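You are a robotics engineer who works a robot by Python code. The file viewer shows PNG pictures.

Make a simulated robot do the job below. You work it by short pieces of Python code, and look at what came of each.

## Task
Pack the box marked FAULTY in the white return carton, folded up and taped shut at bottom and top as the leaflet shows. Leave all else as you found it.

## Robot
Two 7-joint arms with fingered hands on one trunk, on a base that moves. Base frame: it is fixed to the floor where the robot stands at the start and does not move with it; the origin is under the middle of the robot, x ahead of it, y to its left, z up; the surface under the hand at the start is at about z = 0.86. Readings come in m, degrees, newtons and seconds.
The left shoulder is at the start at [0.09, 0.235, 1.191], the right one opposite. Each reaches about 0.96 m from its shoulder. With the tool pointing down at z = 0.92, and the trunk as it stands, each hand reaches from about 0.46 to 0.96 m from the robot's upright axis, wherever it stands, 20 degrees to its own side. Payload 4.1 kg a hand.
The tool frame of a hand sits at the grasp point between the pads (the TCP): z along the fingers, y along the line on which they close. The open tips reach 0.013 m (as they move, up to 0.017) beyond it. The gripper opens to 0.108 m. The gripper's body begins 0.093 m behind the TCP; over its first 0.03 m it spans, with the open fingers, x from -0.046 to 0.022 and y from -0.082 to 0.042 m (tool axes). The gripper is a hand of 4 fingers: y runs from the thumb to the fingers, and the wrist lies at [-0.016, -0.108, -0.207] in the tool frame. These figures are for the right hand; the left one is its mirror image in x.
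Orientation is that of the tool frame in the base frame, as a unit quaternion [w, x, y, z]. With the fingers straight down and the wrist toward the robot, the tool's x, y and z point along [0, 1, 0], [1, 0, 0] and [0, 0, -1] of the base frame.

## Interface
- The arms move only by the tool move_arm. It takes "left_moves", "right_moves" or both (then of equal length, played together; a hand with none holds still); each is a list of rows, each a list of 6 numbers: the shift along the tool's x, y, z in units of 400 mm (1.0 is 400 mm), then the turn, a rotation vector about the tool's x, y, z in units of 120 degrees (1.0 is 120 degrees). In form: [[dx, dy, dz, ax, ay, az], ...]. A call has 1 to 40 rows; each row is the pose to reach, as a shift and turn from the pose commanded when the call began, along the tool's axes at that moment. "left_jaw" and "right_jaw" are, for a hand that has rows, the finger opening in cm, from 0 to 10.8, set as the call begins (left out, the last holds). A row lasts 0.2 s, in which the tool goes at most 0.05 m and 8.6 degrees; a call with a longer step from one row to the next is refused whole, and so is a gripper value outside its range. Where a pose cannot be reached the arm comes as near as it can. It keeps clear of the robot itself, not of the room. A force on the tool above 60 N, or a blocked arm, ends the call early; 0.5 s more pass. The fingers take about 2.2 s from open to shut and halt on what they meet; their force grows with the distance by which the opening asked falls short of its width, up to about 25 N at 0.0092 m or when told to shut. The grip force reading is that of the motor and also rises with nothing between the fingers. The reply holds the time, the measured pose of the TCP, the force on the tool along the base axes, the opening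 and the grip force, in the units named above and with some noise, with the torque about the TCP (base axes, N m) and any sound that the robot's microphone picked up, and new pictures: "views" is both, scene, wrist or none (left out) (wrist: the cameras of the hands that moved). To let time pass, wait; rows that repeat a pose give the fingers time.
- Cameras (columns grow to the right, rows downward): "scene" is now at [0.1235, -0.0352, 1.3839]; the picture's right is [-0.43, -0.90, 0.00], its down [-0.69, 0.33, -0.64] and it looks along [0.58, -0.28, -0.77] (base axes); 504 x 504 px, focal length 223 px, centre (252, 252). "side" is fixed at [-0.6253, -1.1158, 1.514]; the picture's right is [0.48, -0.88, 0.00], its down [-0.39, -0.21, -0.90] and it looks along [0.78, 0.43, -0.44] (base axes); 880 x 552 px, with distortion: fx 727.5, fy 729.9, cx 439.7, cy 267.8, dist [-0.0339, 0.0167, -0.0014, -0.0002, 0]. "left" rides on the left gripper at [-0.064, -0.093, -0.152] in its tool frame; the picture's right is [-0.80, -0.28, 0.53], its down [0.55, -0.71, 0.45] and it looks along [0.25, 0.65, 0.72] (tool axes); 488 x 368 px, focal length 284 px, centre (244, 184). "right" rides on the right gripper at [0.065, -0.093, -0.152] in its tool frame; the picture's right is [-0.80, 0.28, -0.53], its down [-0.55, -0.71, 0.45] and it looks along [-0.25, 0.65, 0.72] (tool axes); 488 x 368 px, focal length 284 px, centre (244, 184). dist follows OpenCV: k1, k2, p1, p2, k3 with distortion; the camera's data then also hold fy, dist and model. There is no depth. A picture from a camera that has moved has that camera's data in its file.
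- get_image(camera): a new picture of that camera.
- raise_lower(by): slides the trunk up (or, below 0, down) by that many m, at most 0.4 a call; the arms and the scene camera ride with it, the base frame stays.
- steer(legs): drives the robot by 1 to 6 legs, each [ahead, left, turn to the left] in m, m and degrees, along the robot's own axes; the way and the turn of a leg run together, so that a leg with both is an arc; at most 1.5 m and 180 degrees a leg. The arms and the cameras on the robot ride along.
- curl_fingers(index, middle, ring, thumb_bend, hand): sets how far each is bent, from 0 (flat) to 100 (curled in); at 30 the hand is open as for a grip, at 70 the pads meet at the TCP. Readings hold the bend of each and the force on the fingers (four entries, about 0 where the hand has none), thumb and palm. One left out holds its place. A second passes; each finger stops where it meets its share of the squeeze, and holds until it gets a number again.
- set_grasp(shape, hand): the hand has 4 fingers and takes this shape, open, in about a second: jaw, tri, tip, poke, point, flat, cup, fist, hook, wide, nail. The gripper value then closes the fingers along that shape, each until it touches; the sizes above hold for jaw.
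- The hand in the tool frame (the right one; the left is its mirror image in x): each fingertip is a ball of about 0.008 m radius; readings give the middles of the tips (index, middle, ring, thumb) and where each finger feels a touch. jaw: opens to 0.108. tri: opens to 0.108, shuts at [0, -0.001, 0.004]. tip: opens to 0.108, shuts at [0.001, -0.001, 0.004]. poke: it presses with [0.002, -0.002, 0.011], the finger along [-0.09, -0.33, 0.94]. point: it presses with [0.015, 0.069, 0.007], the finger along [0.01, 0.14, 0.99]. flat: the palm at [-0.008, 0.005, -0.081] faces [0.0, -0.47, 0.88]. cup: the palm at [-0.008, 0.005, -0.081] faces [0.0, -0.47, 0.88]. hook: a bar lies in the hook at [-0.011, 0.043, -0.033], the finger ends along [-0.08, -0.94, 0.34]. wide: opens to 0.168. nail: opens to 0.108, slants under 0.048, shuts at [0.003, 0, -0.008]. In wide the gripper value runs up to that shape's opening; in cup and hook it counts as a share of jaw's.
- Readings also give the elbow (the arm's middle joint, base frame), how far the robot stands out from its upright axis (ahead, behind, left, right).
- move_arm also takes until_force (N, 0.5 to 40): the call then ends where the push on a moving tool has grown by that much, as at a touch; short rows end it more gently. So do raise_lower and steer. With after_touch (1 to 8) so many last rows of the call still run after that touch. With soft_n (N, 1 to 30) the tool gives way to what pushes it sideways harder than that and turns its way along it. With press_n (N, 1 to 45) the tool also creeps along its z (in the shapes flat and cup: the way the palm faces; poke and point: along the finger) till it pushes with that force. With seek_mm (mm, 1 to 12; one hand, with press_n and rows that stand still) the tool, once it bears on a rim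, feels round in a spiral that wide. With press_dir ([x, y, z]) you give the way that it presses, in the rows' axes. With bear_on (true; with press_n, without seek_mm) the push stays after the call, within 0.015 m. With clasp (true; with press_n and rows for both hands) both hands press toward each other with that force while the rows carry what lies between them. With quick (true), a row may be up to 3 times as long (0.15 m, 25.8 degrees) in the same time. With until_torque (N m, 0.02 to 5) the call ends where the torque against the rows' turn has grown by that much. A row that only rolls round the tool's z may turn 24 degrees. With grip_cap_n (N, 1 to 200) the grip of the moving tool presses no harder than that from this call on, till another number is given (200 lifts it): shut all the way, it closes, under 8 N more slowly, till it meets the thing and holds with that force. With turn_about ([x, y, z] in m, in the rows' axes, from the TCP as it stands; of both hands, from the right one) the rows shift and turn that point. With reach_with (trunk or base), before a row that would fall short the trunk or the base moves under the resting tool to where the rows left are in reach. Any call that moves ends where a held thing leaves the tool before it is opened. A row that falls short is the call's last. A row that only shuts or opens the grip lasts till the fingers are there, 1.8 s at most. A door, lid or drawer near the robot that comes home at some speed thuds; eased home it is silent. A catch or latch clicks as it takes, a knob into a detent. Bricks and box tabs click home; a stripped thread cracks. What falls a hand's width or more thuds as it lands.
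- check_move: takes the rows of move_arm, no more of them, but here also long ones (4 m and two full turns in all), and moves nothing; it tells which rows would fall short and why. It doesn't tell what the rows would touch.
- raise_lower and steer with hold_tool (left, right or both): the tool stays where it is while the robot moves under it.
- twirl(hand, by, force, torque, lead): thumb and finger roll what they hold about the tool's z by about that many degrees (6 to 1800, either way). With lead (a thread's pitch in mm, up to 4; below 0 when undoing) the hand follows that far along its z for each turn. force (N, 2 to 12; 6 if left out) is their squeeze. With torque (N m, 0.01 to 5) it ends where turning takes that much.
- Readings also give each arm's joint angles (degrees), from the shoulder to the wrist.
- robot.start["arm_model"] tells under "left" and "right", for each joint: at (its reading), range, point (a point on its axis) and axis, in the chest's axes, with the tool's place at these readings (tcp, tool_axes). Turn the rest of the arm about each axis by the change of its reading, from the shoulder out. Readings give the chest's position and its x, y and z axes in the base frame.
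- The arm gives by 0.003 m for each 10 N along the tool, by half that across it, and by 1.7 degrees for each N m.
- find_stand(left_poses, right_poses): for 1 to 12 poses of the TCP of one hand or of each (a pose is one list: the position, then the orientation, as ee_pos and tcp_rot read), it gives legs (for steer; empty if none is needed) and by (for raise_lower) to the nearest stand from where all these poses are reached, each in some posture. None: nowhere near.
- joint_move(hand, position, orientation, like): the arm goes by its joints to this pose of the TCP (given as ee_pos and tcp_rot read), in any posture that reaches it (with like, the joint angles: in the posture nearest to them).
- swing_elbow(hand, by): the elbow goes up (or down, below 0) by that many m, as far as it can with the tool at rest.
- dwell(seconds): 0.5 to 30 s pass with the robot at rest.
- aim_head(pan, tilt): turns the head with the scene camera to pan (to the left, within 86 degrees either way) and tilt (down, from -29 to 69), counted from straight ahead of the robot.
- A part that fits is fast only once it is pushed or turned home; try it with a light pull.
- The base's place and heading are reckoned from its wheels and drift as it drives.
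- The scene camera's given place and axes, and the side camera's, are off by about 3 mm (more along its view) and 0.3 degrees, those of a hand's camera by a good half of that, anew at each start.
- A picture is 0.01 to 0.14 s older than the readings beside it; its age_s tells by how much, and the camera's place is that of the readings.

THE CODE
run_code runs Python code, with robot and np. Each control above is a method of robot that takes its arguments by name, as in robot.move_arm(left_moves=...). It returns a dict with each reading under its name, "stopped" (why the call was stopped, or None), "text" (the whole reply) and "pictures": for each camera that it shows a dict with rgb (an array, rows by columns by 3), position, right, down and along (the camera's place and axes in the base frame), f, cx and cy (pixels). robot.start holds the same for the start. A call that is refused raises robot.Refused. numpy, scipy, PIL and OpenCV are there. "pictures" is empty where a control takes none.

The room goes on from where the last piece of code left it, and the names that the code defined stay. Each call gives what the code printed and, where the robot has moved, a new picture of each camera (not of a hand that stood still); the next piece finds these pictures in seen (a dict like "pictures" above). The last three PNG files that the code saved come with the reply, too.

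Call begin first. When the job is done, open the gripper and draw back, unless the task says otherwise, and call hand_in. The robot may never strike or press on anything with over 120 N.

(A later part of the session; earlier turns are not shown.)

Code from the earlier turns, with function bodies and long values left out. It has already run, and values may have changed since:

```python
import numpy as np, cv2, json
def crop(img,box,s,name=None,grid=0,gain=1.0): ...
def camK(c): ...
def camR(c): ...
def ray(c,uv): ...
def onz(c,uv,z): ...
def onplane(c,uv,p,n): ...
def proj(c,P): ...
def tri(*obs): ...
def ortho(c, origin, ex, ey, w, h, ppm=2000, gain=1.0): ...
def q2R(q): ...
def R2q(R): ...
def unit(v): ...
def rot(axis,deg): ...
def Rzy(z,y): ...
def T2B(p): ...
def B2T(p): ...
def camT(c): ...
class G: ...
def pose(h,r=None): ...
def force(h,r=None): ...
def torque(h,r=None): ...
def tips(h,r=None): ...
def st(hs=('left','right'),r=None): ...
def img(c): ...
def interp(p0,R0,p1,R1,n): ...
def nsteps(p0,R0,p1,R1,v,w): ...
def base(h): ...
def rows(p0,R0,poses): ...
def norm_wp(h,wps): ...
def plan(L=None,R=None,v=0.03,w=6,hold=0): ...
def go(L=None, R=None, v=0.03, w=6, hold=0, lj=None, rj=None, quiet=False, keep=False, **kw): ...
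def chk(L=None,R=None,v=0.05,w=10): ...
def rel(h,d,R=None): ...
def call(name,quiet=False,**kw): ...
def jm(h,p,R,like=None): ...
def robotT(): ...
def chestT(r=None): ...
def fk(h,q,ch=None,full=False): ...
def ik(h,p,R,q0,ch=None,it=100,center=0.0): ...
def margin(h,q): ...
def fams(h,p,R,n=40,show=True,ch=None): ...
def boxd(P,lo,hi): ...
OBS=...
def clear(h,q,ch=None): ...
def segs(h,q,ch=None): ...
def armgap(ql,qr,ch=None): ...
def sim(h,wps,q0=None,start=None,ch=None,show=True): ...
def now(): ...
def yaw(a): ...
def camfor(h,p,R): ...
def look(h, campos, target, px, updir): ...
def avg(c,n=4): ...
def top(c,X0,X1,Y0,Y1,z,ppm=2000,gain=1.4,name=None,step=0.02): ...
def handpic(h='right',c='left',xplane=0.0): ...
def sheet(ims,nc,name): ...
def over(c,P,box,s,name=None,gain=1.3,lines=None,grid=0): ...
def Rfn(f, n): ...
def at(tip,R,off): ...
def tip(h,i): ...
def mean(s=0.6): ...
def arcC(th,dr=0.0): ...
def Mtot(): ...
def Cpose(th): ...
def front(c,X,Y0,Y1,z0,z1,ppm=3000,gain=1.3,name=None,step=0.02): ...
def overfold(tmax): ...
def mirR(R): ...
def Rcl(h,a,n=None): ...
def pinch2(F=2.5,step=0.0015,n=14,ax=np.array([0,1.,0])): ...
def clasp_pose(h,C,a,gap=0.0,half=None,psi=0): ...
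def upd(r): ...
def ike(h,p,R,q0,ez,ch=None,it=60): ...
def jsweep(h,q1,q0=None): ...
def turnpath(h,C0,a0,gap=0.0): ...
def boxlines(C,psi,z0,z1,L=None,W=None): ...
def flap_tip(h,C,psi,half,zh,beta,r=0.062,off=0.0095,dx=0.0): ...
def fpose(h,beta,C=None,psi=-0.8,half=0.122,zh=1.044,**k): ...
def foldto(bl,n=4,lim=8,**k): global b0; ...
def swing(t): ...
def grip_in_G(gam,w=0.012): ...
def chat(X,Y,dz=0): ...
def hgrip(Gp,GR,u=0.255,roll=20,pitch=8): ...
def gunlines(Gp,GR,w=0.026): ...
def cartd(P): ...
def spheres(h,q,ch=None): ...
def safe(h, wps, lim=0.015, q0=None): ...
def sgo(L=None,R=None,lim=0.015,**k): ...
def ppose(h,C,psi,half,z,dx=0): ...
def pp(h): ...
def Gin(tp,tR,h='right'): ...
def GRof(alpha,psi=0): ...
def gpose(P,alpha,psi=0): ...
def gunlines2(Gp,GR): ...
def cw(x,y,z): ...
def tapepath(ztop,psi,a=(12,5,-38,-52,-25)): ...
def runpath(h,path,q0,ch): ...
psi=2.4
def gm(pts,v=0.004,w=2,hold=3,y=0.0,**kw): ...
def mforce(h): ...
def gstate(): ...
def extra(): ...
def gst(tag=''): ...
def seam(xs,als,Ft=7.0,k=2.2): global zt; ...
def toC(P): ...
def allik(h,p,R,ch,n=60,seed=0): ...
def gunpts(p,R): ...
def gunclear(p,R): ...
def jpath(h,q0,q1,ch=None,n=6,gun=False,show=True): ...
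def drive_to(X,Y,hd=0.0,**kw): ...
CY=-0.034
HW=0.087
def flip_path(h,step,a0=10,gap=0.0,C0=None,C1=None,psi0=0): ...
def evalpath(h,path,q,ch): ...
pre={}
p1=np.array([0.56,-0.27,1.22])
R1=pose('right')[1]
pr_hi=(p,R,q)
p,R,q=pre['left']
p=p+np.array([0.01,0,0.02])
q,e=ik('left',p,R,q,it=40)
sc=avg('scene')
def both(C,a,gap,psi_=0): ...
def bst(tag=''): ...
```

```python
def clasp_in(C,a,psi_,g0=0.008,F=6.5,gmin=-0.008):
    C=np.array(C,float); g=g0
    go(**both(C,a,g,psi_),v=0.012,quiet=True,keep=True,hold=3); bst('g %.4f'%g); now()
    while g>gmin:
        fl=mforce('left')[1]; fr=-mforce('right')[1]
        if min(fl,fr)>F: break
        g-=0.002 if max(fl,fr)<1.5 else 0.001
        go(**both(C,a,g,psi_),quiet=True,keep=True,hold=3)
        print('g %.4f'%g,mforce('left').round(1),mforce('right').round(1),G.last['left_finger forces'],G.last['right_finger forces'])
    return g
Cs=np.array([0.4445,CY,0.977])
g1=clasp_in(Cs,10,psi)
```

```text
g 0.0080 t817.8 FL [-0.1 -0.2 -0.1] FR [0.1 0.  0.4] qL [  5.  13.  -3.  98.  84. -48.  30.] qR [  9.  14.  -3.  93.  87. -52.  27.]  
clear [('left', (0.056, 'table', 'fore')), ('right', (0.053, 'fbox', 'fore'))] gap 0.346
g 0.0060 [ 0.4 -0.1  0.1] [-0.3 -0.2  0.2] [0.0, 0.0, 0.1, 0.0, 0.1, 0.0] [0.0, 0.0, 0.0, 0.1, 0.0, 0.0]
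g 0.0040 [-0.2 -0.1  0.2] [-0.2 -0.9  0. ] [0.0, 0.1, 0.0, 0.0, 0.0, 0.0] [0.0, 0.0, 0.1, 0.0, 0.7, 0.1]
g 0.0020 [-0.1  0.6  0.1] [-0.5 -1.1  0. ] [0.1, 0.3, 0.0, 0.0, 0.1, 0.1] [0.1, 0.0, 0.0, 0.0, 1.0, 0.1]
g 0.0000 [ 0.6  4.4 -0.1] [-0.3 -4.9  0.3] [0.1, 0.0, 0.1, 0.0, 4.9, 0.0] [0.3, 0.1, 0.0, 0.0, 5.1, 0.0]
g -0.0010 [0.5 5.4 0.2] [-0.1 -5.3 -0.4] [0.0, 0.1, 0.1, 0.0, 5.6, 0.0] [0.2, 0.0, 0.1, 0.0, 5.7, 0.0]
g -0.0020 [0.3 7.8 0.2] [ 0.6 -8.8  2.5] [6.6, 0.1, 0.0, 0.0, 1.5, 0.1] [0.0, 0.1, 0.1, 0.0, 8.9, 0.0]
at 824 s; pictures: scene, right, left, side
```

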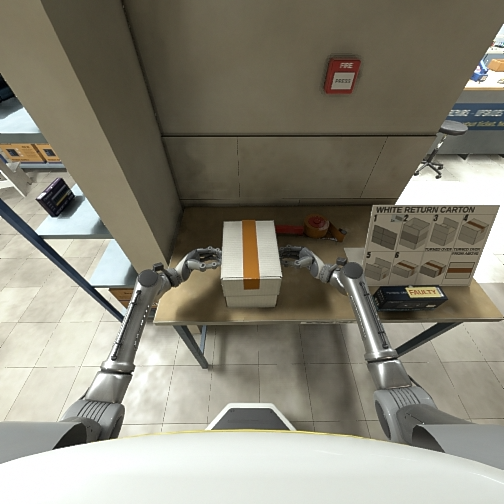

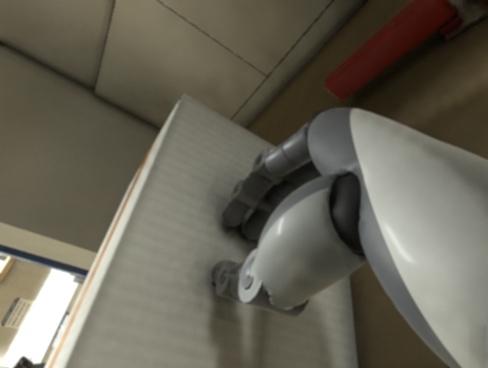

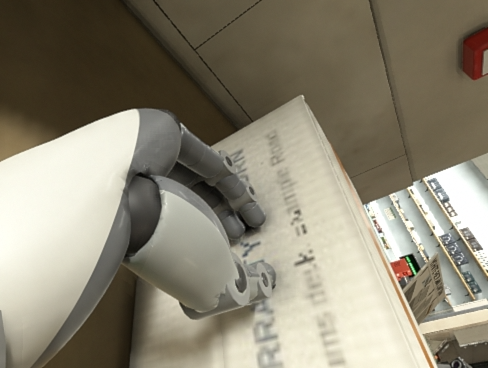

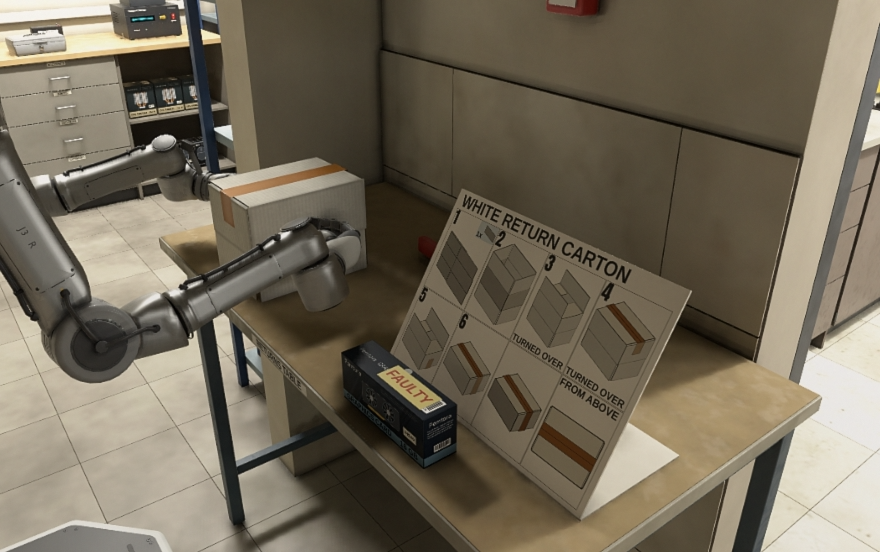

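```python
g1=-0.003
go(**both(Cs,10,g1,psi),quiet=True,keep=True,hold=2); bst('squeeze')
go(**both(Cs+[0,0,0.03],10,g1,psi),v=0.006,quiet=True,keep=True,hold=3); bst('lift'); print(G.last['left_finger forces'],G.last['right_finger forces'])
Cm=np.array([0.42,-0.042,1.055])
def bothpath(W,g):
    return dict(L=[clasp_pose('left',np.array(C),a,g,HW,ps) for C,a,ps in W],R=[clasp_pose('right',np.array(C),a,g,HW,ps) for C,a,ps in W])
go(**bothpath([(Cm,20,0),(Cm,55,0)],g1),v=0.008,w=3,quiet=True,keep=True,hold=3); bst('half'); now()
```

```text
squeeze t825.2 FL [-1.  10.5  0.3] FR [ -0.4 -10.3   1.7] qL [  5.  13.  -4.  98.  84. -47.  30.] qR [  9.  13.  -4.  93.  87. -52.  27.]  
lift t827.0 FL [ 0.2 10.6 -0.4] FR [  0.  -10.6  -0.4] qL [  5.  14.  -4. 103.  80. -47.  37.] qR [  9.  14.  -4.  98.  84. -51.  33.]  
[5.8, 0.0, 0.1, 0.0, 4.9, 0.0] [0.4, 0.0, 0.1, 0.1, 10.1, 0.1]
half t832.2 FL [-0.2  9.8  0.2] FR [ 0.5 -9.7 -0.8] qL [ 12.  19.  -7. 114.  64. -75.  98.] qR [ 12.  20.  -7. 113.  65. -75.  98.]  
clear [('left', (0.085, 'lwall', 'cam')), ('right', (0.131, 'leaflet', 'fore'))] gap 0.332
at 832 s; pictures: scene, right, left, side
```

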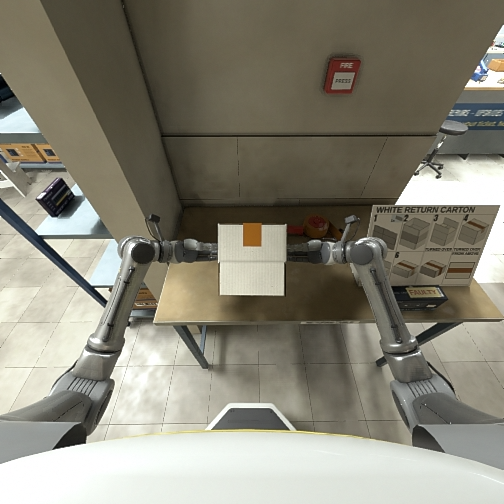

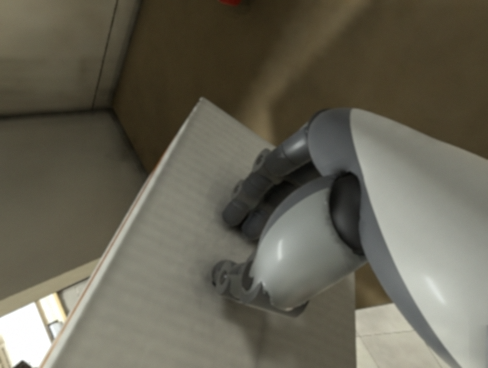

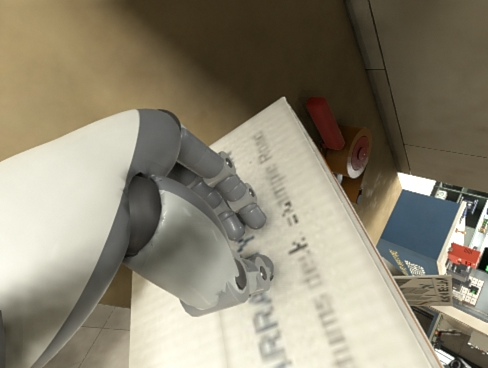

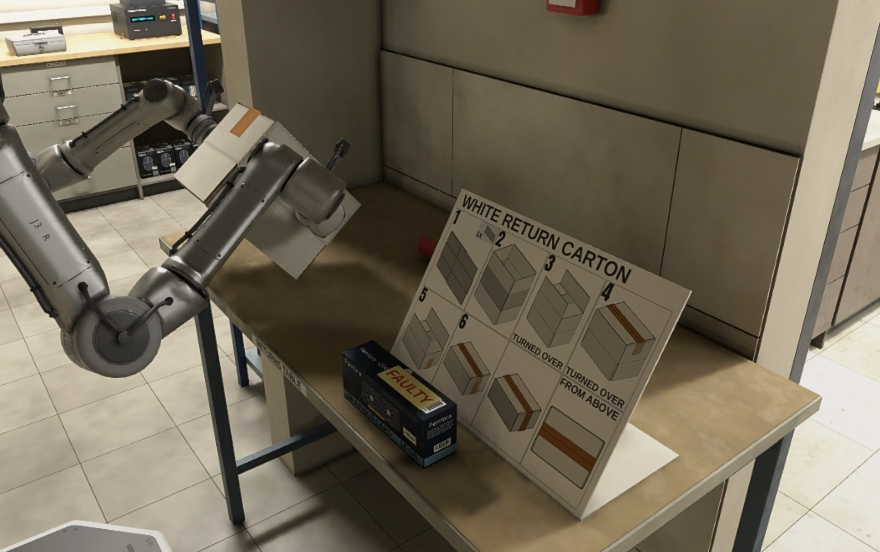

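```python
C1=np.array([0.42,-0.042,0.982])
go(**bothpath([(Cm,80,0),(C1+[0,0,0.03],100,0),(C1+[0,0,0.008],100,0)],g1),v=0.008,w=3,quiet=True,keep=True,hold=3); bst('down'); now()
def setdown(C,a,g,z0,zmin,ps=0):
    z=z0
    while z>zmin:
        z-=0.002
        go(**both([C[0],C[1],z],a,g,ps),quiet=True,keep=True,hold=3)
        fz=mforce('left')[2]+mforce('right')[2]; print('z %.3f'%z,round(fz,1),mforce('left').round(1),mforce('right').round(1))
        if fz>2.0: break
    return z
zd=setdown(C1,100,g1,0.990,0.974)
```

```text
down t837.0 FL [-1.1  9.9  2.9] FR [ -0.4 -11.8   1.6] qL [ 21.  20.  -9.  95.  77. -94. 125.] qR [ 22.  21.  -9.  94.  78. -94. 124.]  
clear [('left', (0.021, 'lwall', 'fore')), ('right', (0.059, 'leaflet', 'fore'))] gap 0.332
z 0.988 4.9 [-1.1  9.8  2.1] [ -0.7 -12.2   2.8]
at 838 s; pictures: scene, right, left, side
```

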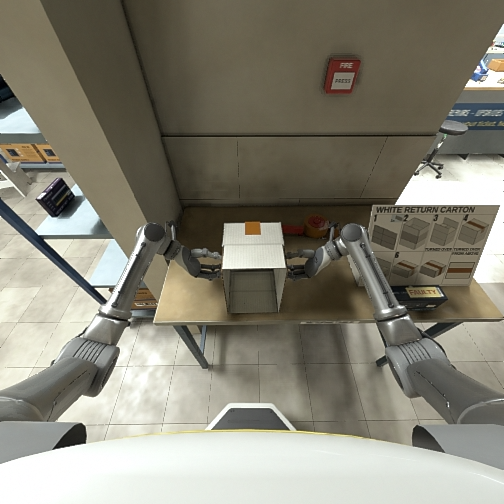

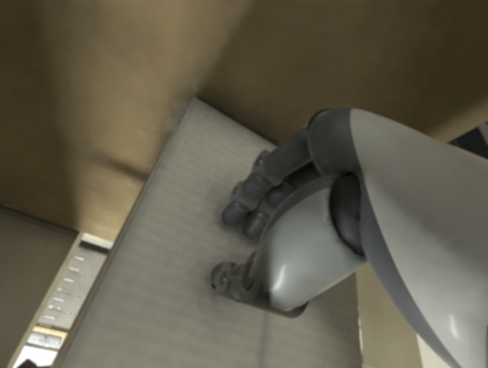

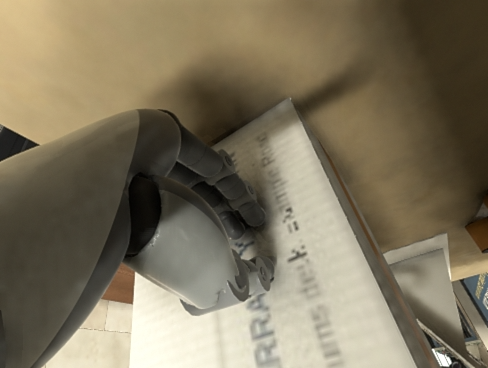

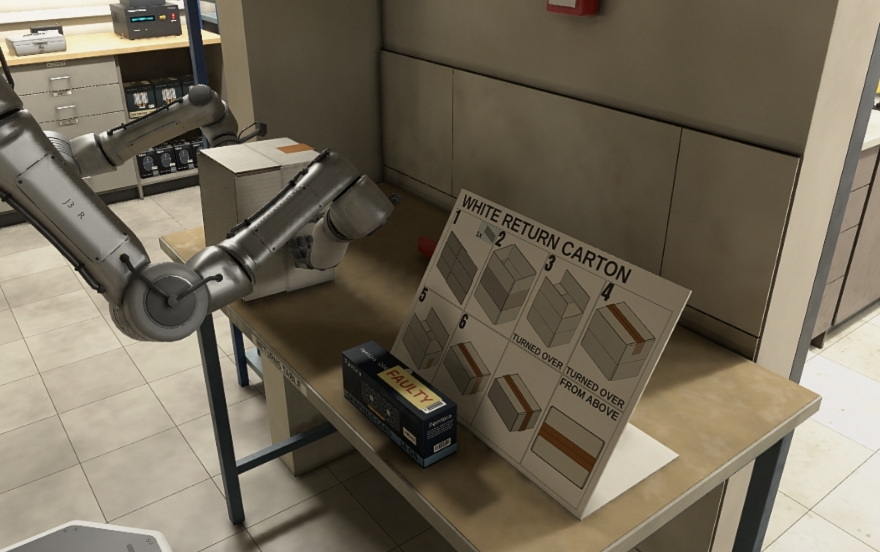

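```python
sd=avg('side'); sc=avg('scene')
def rect_lines(Cx,Cy,z0,z1,x0,x1,hw=0.087):
    P=[np.array([x,Cy+y,z]) for x in(x0,x1) for y in(-hw,hw) for z in(z0,z1)]
    return np.array(P)
P=rect_lines(0.42,-0.042,0.858,1.106,0.42-0.119,0.42+0.071)
over(sd,P,(180,120,400,320),4.5,name='/tmp/s.png'); over(sc,P,(190,200,320,330),7,name='/tmp/c.png');
```

```text
at 838 s; pictures: s.png, c.png
```

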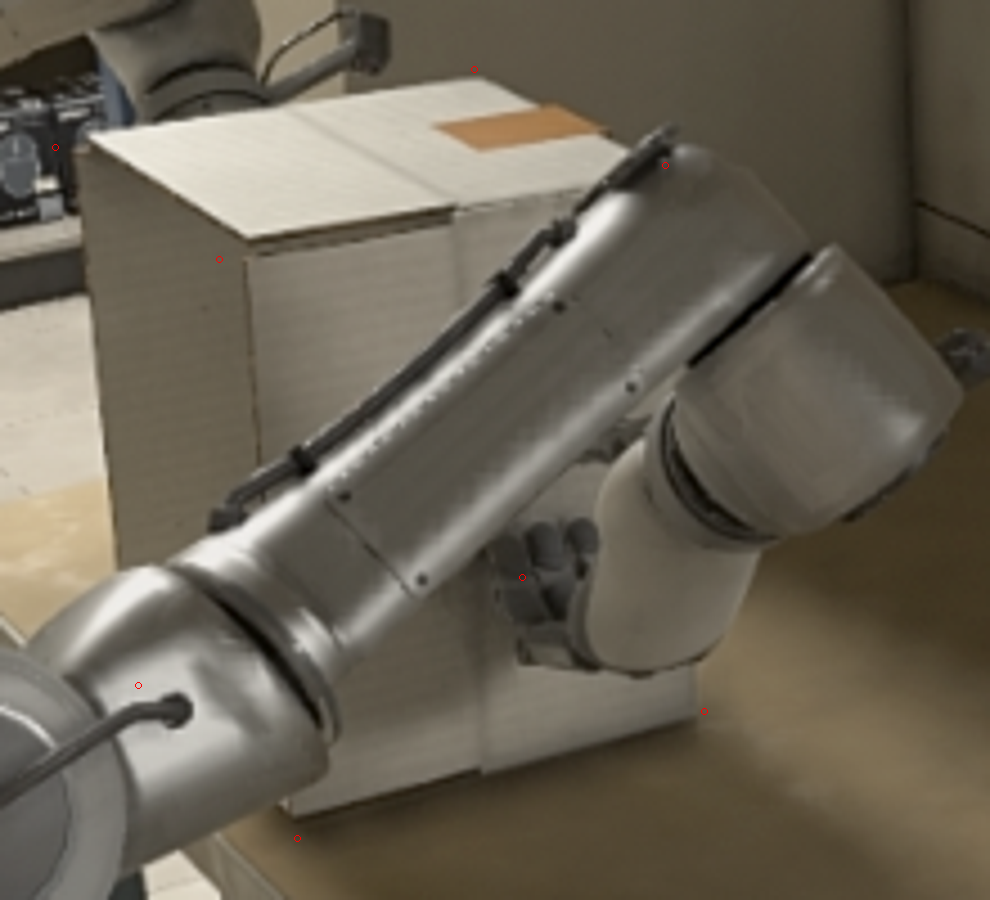

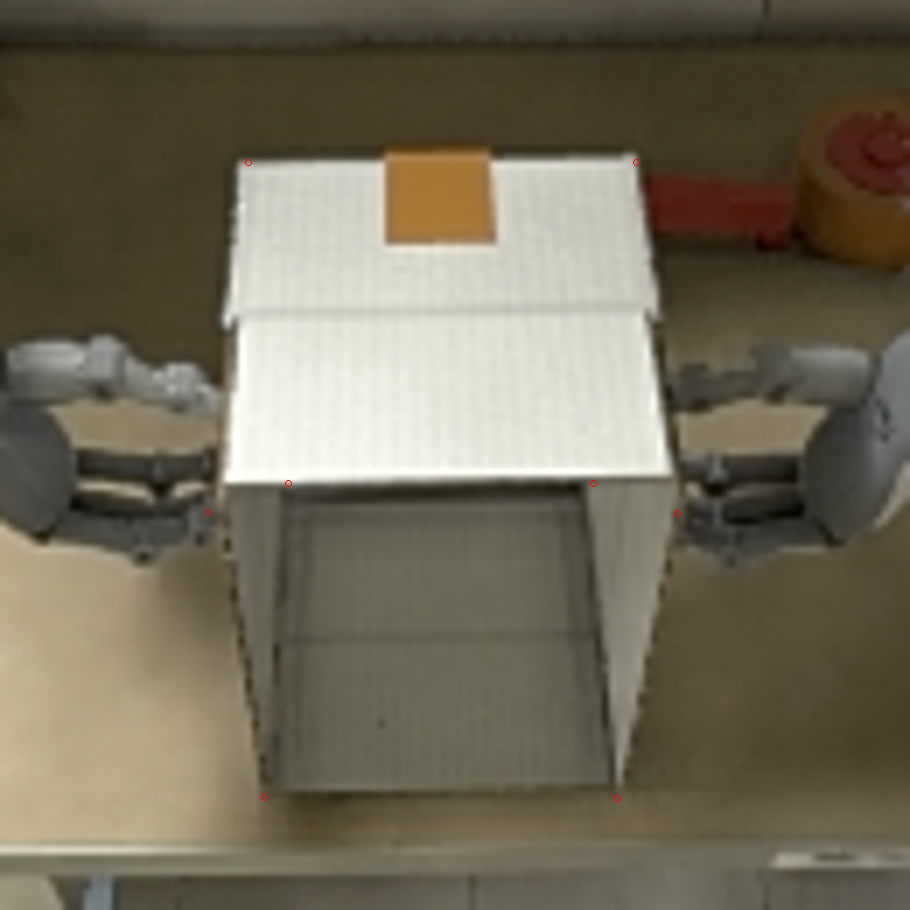

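```python
go(**both([0.42,-0.042,0.9855],96.5,g1,0),v=0.002,w=1.5,quiet=True,keep=True,hold=3); bst('level')
go(**both([0.42,-0.042,0.9855],96.5,0.003,0),v=0.0015,quiet=True,keep=True,hold=2); bst('open')
go(**both([0.412,-0.042,0.9855],94,0.018,0),v=0.005,quiet=True,keep=True); bst('open'); now()
go(**bothpath([([0.41,-0.042,1.0],55,0),([0.415,-0.042,0.99],10,0)],0.02),v=0.015,w=5,quiet=True,keep=True); bst('back'); now()
sd=avg('side'); sc=avg('scene')
top(sc,0.25,0.60,-0.20,0.12,1.105,ppm=2500,name='/tmp/top1.png');
```

```text
level t839.6 FL [-0.3 11.7 -0.8] FR [ -0.5 -11.5   1.8] qL [ 21.  20.  -9.  95.  76. -93. 122.] qR [ 21.  21.  -9.  94.  77. -92. 121.]  
open t841.1 FL [0.2 0.6 0.2] FR [-0.  -0.2  0.1] qL [ 21.  20.  -9.  95.  76. -93. 122.] qR [ 21.  21.  -9.  94.  77. -92. 122.]  
open t841.8 FL [ 0.9 -0.   0.4] FR [ 0.6 -0.3  0.2] qL [ 21.  20.  -9.  95.  76. -93. 122.] qR [ 21.  21.  -9.  94.  77. -92. 122.] stopped in row 2 (right hand): the held thing left the tool; the commanded pose is now the measured one ['stopped in row 2 (right hand): the held thing left the tool; the commanded pose is now the measured one']
clear [('left', (0.024, 'lwall', 'fore')), ('right', (0.059, 'leaflet', 'fore'))] gap 0.335
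back t846.3 FL [ 0.6  0.2 -0.9] FR [-0.3  0.1  0.1] qL [  2.  14.  -3. 103.  85. -50.  31.] qR [  3.  15.  -2. 102.  85. -51.  31.]  
clear [('left', (0.069, 'table', 'fore')), ('right', (0.047, 'fbox', 'fore'))] gap 0.368
at 846 s; pictures: scene, right, left, side, top1.png
```

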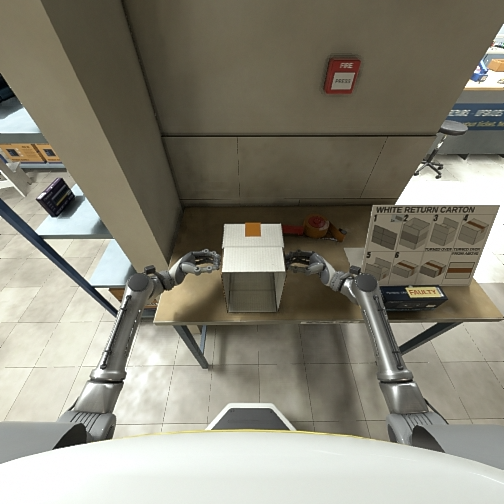

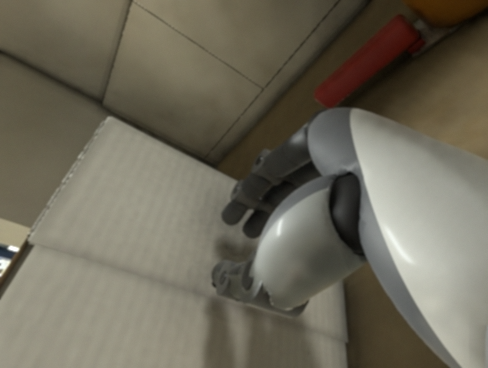

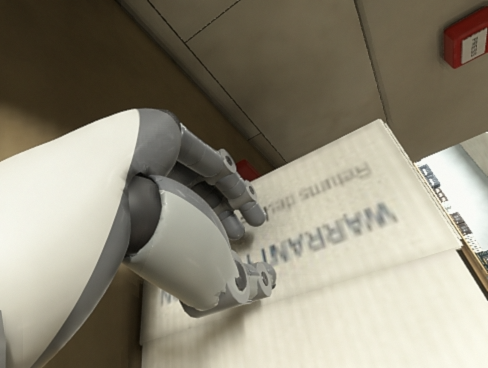

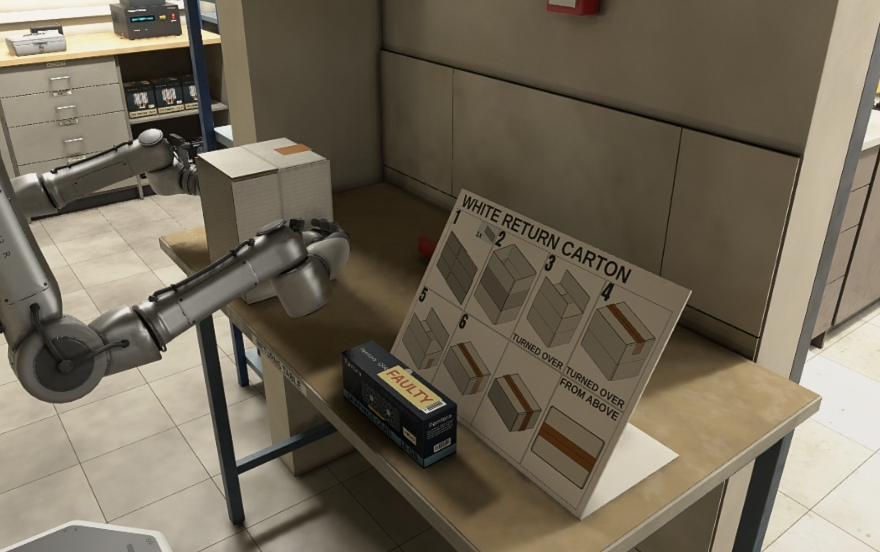

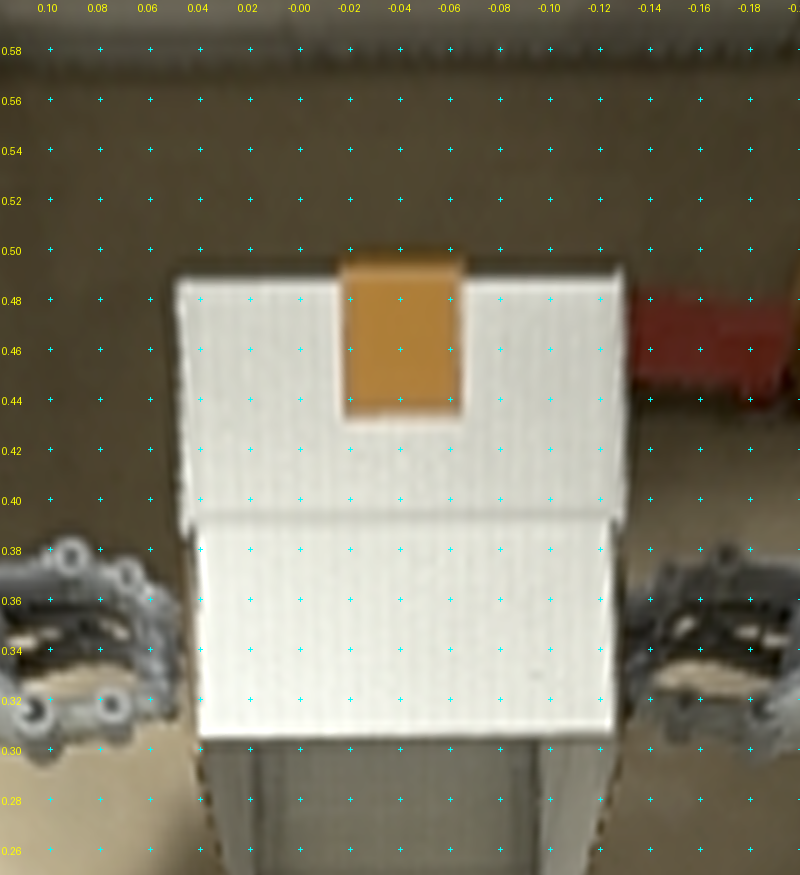

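```python
Cs=np.array([0.421,-0.0405,0.984])
g1=clasp_in(Cs,10,0.4,F=8.0)
go(**both(Cs+[0,0,0.04],10,g1,0.4),v=0.006,quiet=True,keep=True,hold=3); bst('lift'); print(G.last['left_finger forces'],G.last['right_finger forces'])
```

```text
g 0.0080 t847.4 FL [ 0.1  0.  -0.1] FR [0.3 0.2 0.3] qL [  3.  13.  -4. 101.  84. -49.  31.] qR [  4.  14.  -3. 100.  85. -50.  30.]  
clear [('left', (0.063, 'table', 'fore')), ('right', (0.054, 'fbox', 'fore'))] gap 0.345
g 0.0060 [ 0.1 -0.  -0.2] [0.4 0.3 0.1] [0.0, 0.0, 0.1, 0.0, 0.0, 0.1] [0.1, 0.1, 0.0, 0.0, 0.0, 0.0]
g 0.0040 [-0.2  0.3 -0.3] [ 0.1 -0.1  0.1] [0.0, 0.1, 0.0, 0.1, 0.0, 0.0] [0.0, 0.0, 0.0, 0.0, 0.0, 0.1]
g 0.0020 [-0.1  0.2  0.3] [-0.2 -1.  -0.1] [0.0, 0.0, 0.1, 0.1, 0.4, 0.0] [0.3, 0.1, 0.0, 0.1, 0.7, 0.0]
g 0.0000 [-0.3  5.1 -0.2] [-0.4 -6.2  0. ] [0.0, 0.6, 0.0, 0.0, 4.7, 0.0] [0.1, 0.0, 0.0, 0.1, 5.7, 0.0]
g -0.0010 [-0.4  6.9  0.5] [-0.4 -7.6  0.2] [0.0, 0.9, 0.1, 0.0, 6.1, 0.1] [1.3, 0.1, 0.0, 0.0, 6.3, 0.1]
g -0.0020 [-0.2  9.3  0.3] [ 0.5 -9.2 -0.4] [0.0, 0.1, 0.0, 0.0, 9.4, 0.0] [0.1, 0.0, 0.1, 0.1, 9.1, 0.0]
lift t856.2 FL [-0.2  9.7 -0.6] FR [ 0.2 -9.8 -0.2] qL [  3.  13.  -4. 108.  78. -50.  39.] qR [  4.  14.  -4. 106.  80. -51.  39.]  
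[3.1, 0.0, 0.0, 0.1, 7.6, 0.0] [3.1, 0.1, 0.0, 0.0, 7.4, 0.0]
at 856 s; pictures: scene, right, left, side
```

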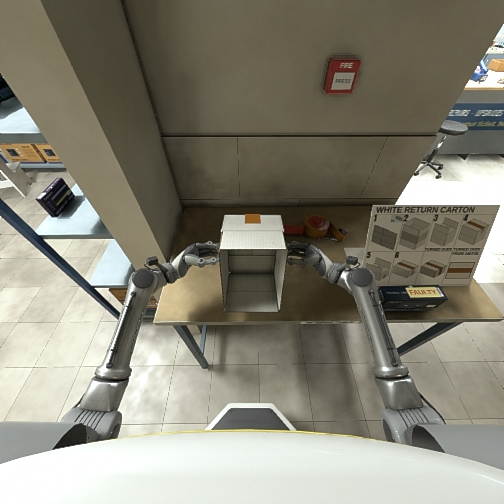

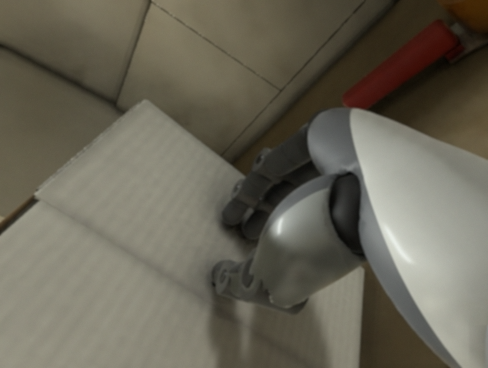

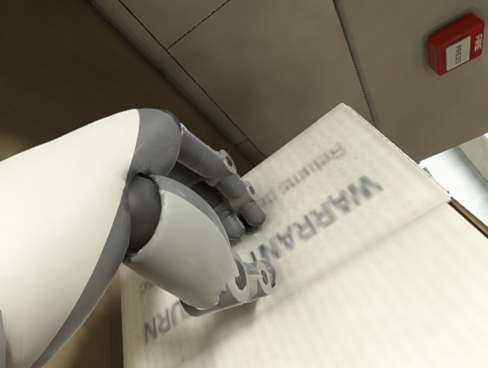

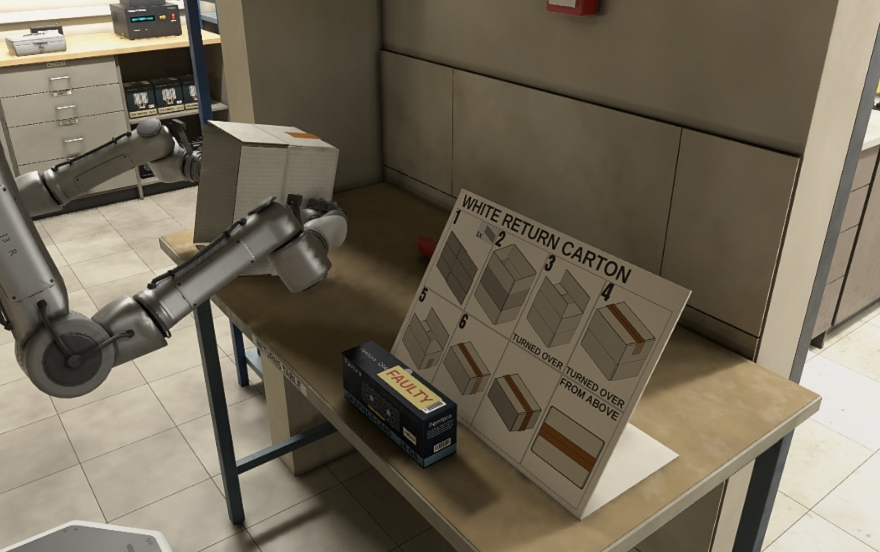

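```python
g1=-0.0035
Cm=np.array([0.425,-0.042,1.03])
go(**both(Cs+[0,0,0.04],10,g1,0.4),quiet=True,keep=True,hold=2); bst('sq'); print(G.last['left_finger forces'],G.last['right_finger forces'])
go(**bothpath([(Cm,20,0),(Cm,55,0),(Cm+[0.003,0,-0.03],82,0)],g1),v=0.008,w=3,quiet=True,keep=True,hold=3); bst('turn'); now()
print(G.last['left_finger forces'],G.last['right_finger forces'])
sd=avg('side'); sc=avg('scene')
P=rect_lines(0,-0.042,1.0-0.072,1.0+0.118,0.428-0.124,0.428+0.124)
over(sd,P,(180,100,400,320),4.5,name='/tmp/s.png'); over(sc,P,(190,190,320,330),7,name='/tmp/c.png');
```

```text
sq t857.3 FL [-1.  12.8 -0.6] FR [  0.9 -13.1  -0.7] qL [  3.  13.  -4. 108.  78. -50.  39.] qR [  4.  14.  -4. 107.  80. -51.  39.]  
[0.9, 0.0, 0.0, 0.1, 11.9, 0.0] [1.7, 1.2, 0.1, 0.0, 10.0, 0.1]
turn t863.2 FL [-0.5 12.4  0.3] FR [  0.3 -12.4  -1.3] qL [ 18.  19.  -8. 100.  70. -87. 113.] qR [ 18.  19.  -7. 100.  71. -87. 112.]  
clear [('left', (0.041, 'lwall', 'cam')), ('right', (0.077, 'leaflet', 'fore'))] gap 0.334
[2.7, 0.6, 0.0, 0.1, 9.2, 0.0] [6.2, 0.0, 0.1, 0.0, 6.2, 0.1]
at 863 s; pictures: scene, right, left, side, s.png, c.png
```

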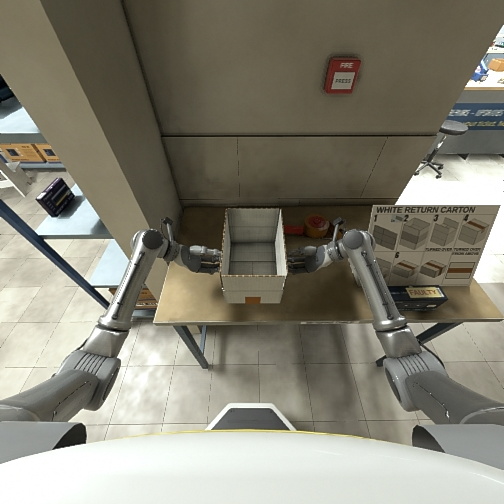

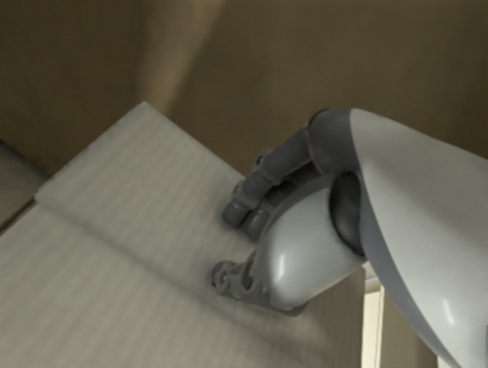

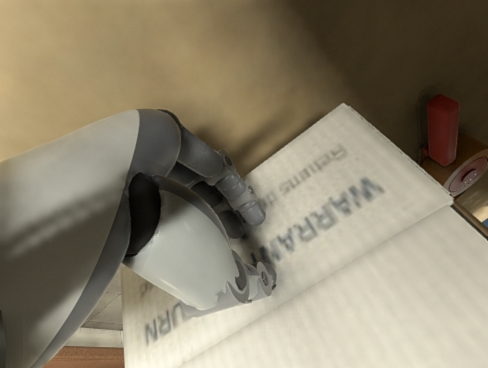

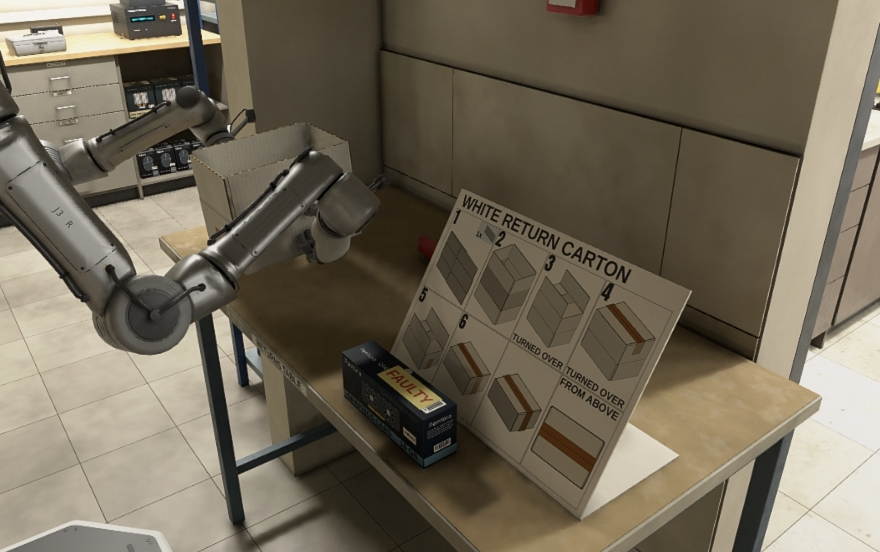

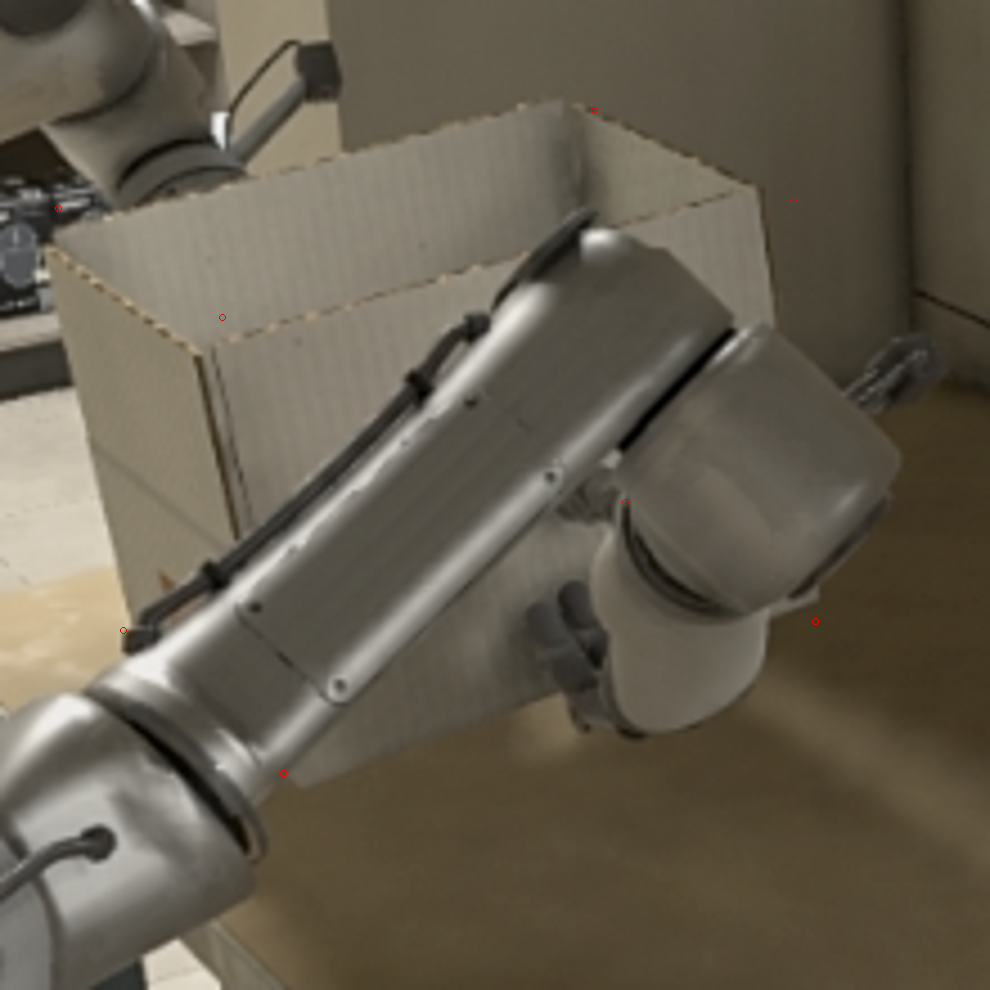

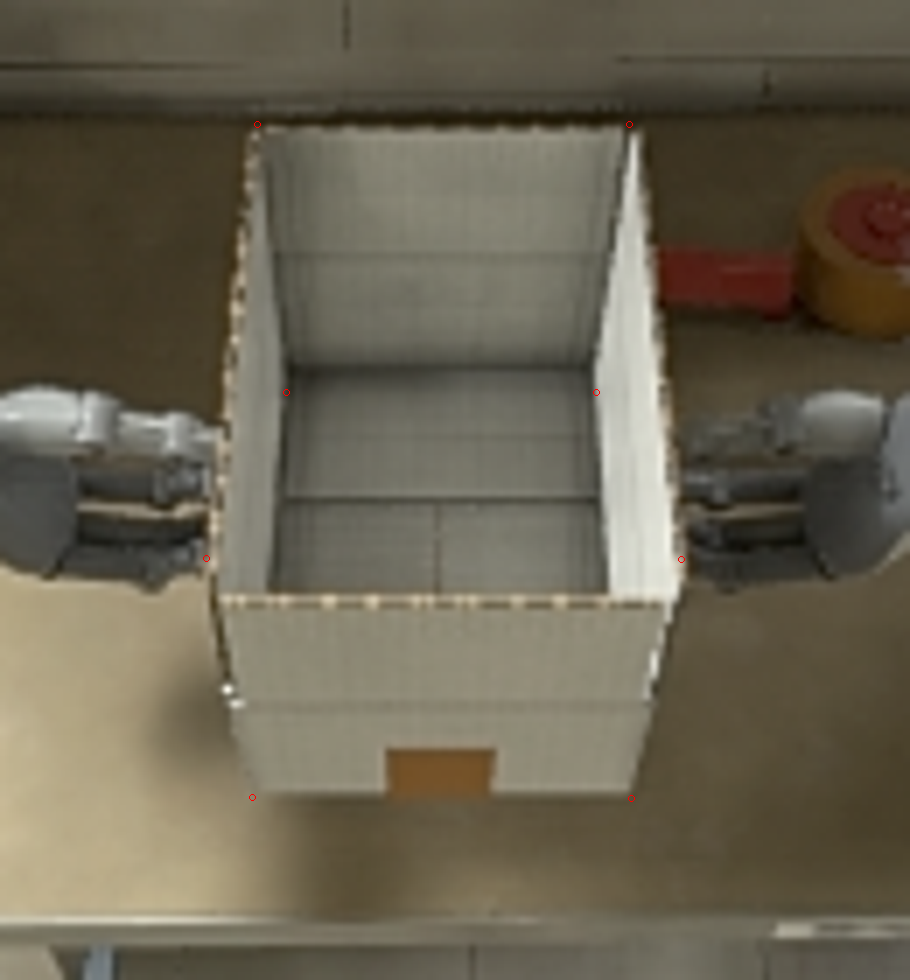

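```python
A=onplane(sd,(227.8,176.7),[0,-0.129,0],np.array([0,1,0.])); B=onplane(sd,(347.1,141.6),[0,-0.129,0],np.array([0,1,0.]))
tilt=np.degrees(np.arctan2(B[2]-A[2],B[0]-A[0])); print(A,B,tilt,np.linalg.norm(A-B))
af=82+tilt
C1=np.array([0.430,-0.044,0.93])
go(**bothpath([(C1+[0,0,0.05],af,0),(C1+[0,0,0.014],af,0)],g1),v=0.006,w=2,quiet=True,keep=True,hold=3); bst('down'); now()
zd=setdown(C1,af,g1,0.944,0.922)
sd=avg('side'); crop(sd['rgb'],(180,120,400,340),4.5,name='/tmp/s.png',gain=1.3);
```

```text
[ 0.2996 -0.129   1.1082] [ 0.5327 -0.129   1.127 ] 4.607509209559156 0.23383090323165717
down t866.3 FL [-0.2 11.  -0.1] FR [  0.2 -11.2  -1. ] qL [ 19.  17.  -9.  90.  71. -85. 108.] qR [ 18.  18.  -9.  90.  71. -86. 108.]  
clear [('left', (0.035, 'lwall', 'fore')), ('right', (0.051, 'leaflet', 'fore'))] gap 0.332
z 0.942 -1.7 [-0.2 12.2 -1. ] [  0.4 -12.   -0.7]
z 0.940 -1.7 [-0.3 12.8 -0.7] [ -0.2 -12.6  -1. ]
z 0.938 -0.9 [ 0.  11.5 -0.2] [  0.5 -11.6  -0.8]
z 0.936 -1.5 [ 0.3 12.5 -0.9] [  0.2 -11.9  -0.6]
z 0.934 -1.4 [ 0.3 12.2 -1.3] [ -0.1 -11.9  -0.2]
z 0.932 -1.4 [ 0.2 12.2 -0.8] [ -0.  -12.4  -0.6]
z 0.930 -0.6 [ 0.  13.7 -0.4] [  0.4 -14.   -0.2]
z 0.928 -1.5 [-0.2 12.3 -1.5] [  0.4 -12.5  -0. ]
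z 0.926 -0.2 [-0.  12.6  0. ] [  0.1 -13.   -0.2]
z 0.924 3.2 [ 0.3 12.   1.4] [  2.4 -13.3   1.8]
at 878 s; pictures: scene, right, left, side, s.png
```

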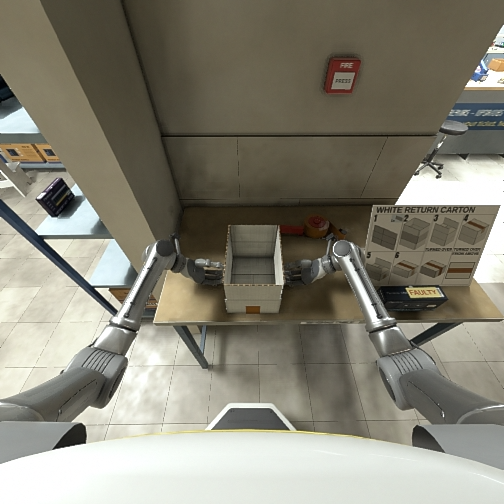

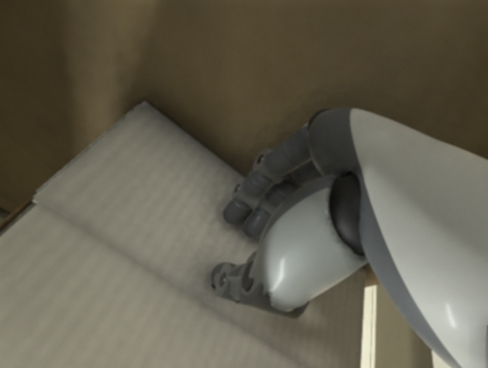

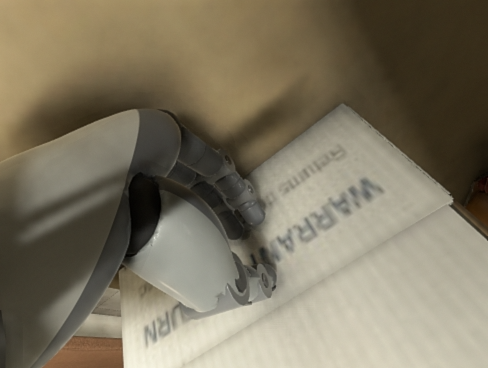

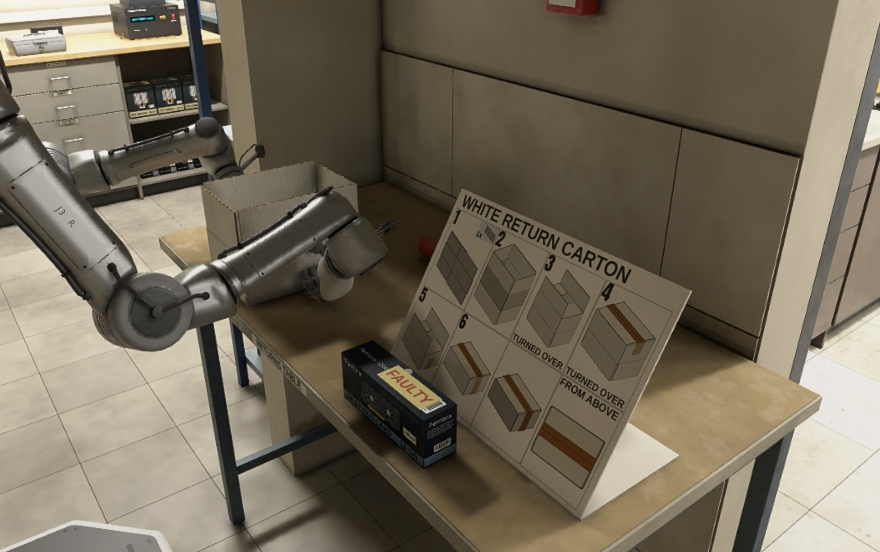

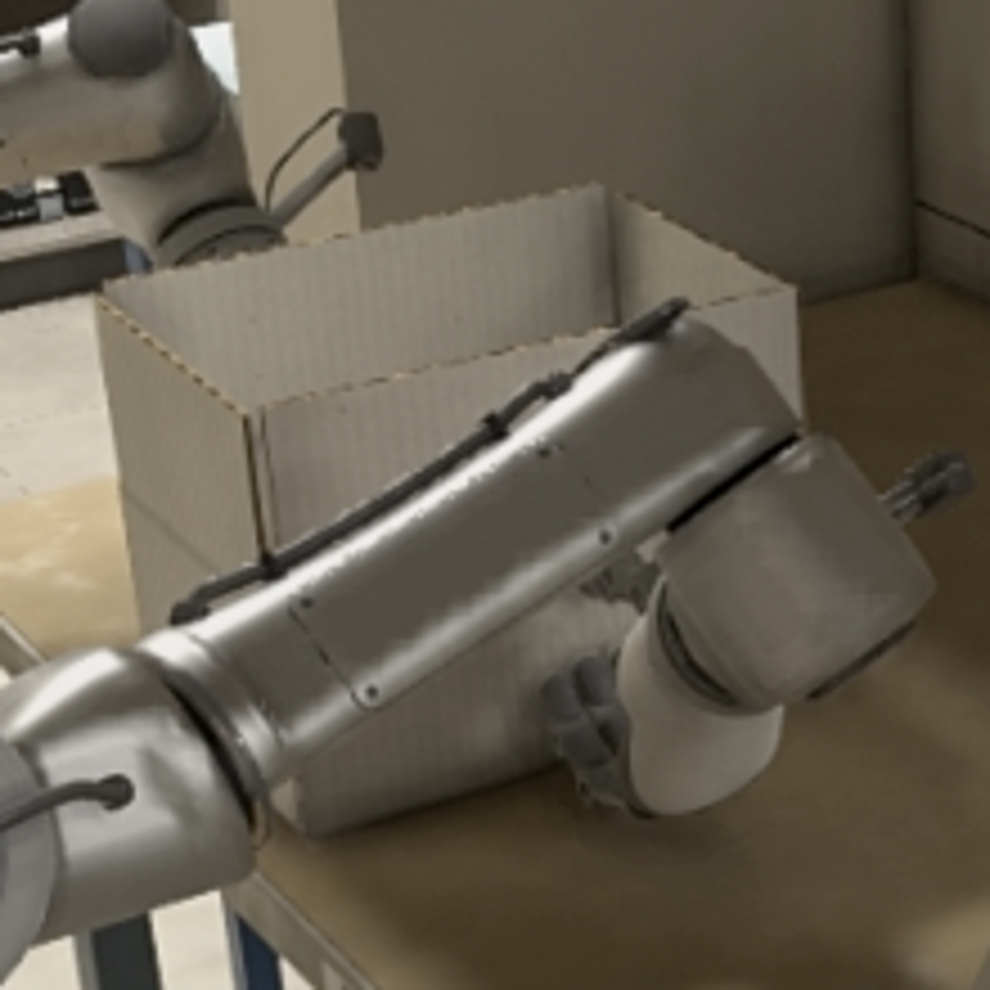

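```python
Cd=np.array([C1[0],C1[1],0.9255])
go(**both(Cd,af,0.004,0),v=0.0015,quiet=True,keep=True,hold=2); bst('open')
for k in range(2):
    go(**both(Cd+[-0.012,0,0.01],af-4,0.02,0),v=0.006,quiet=True,keep=True); bst('open')
    if not G.last['stopped']: break
go(**bothpath([([0.40,-0.044,1.02],60,0),([0.39,-0.044,1.13],50,0)],0.035),v=0.02,w=5,quiet=True); bst('up'); now()
sd=avg('side'); sc=avg('scene')
top(sc,0.25,0.60,-0.20,0.12,1.047,ppm=2500,name='/tmp/top1.png');
crop(sd['rgb'],(180,120,400,340),4.5,name='/tmp/s.png',gain=1.3);
crop(sc['rgb'],(190,200,320,330),7,name='/tmp/c.png',gain=1.2);
```

```text
open t879.6 FL [ 0.3 -0.6 -0.2] FR [ 0.1  0.4 -0.1] qL [ 19.  17. -10.  87.  71. -84. 105.] qR [ 19.  18.  -9.  87.  72. -85. 105.]  
open t880.8 FL [ 0.1 -0.6  0.5] FR [ 0.2 -1.   0.4] qL [ 16.  18.  -8.  92.  70. -84. 104.] qR [ 16.  20.  -8.  92.  72. -84. 103.]  
up t883.5 FL [ 0.1 -1.3 -0.5] FR [0.5 0.3 0.6] qL [ 10.  22.  -1. 126.  68. -80. 103.] qR [ 10.  23.   0. 125.  70. -80. 102.]  
clear [('left', (0.113, 'lwall', 'cam')), ('right', (0.169, 'fbox', 'fore'))] gap 0.399
at 883 s; pictures: scene, right, left, side, top1.png, s.png, c.png
```

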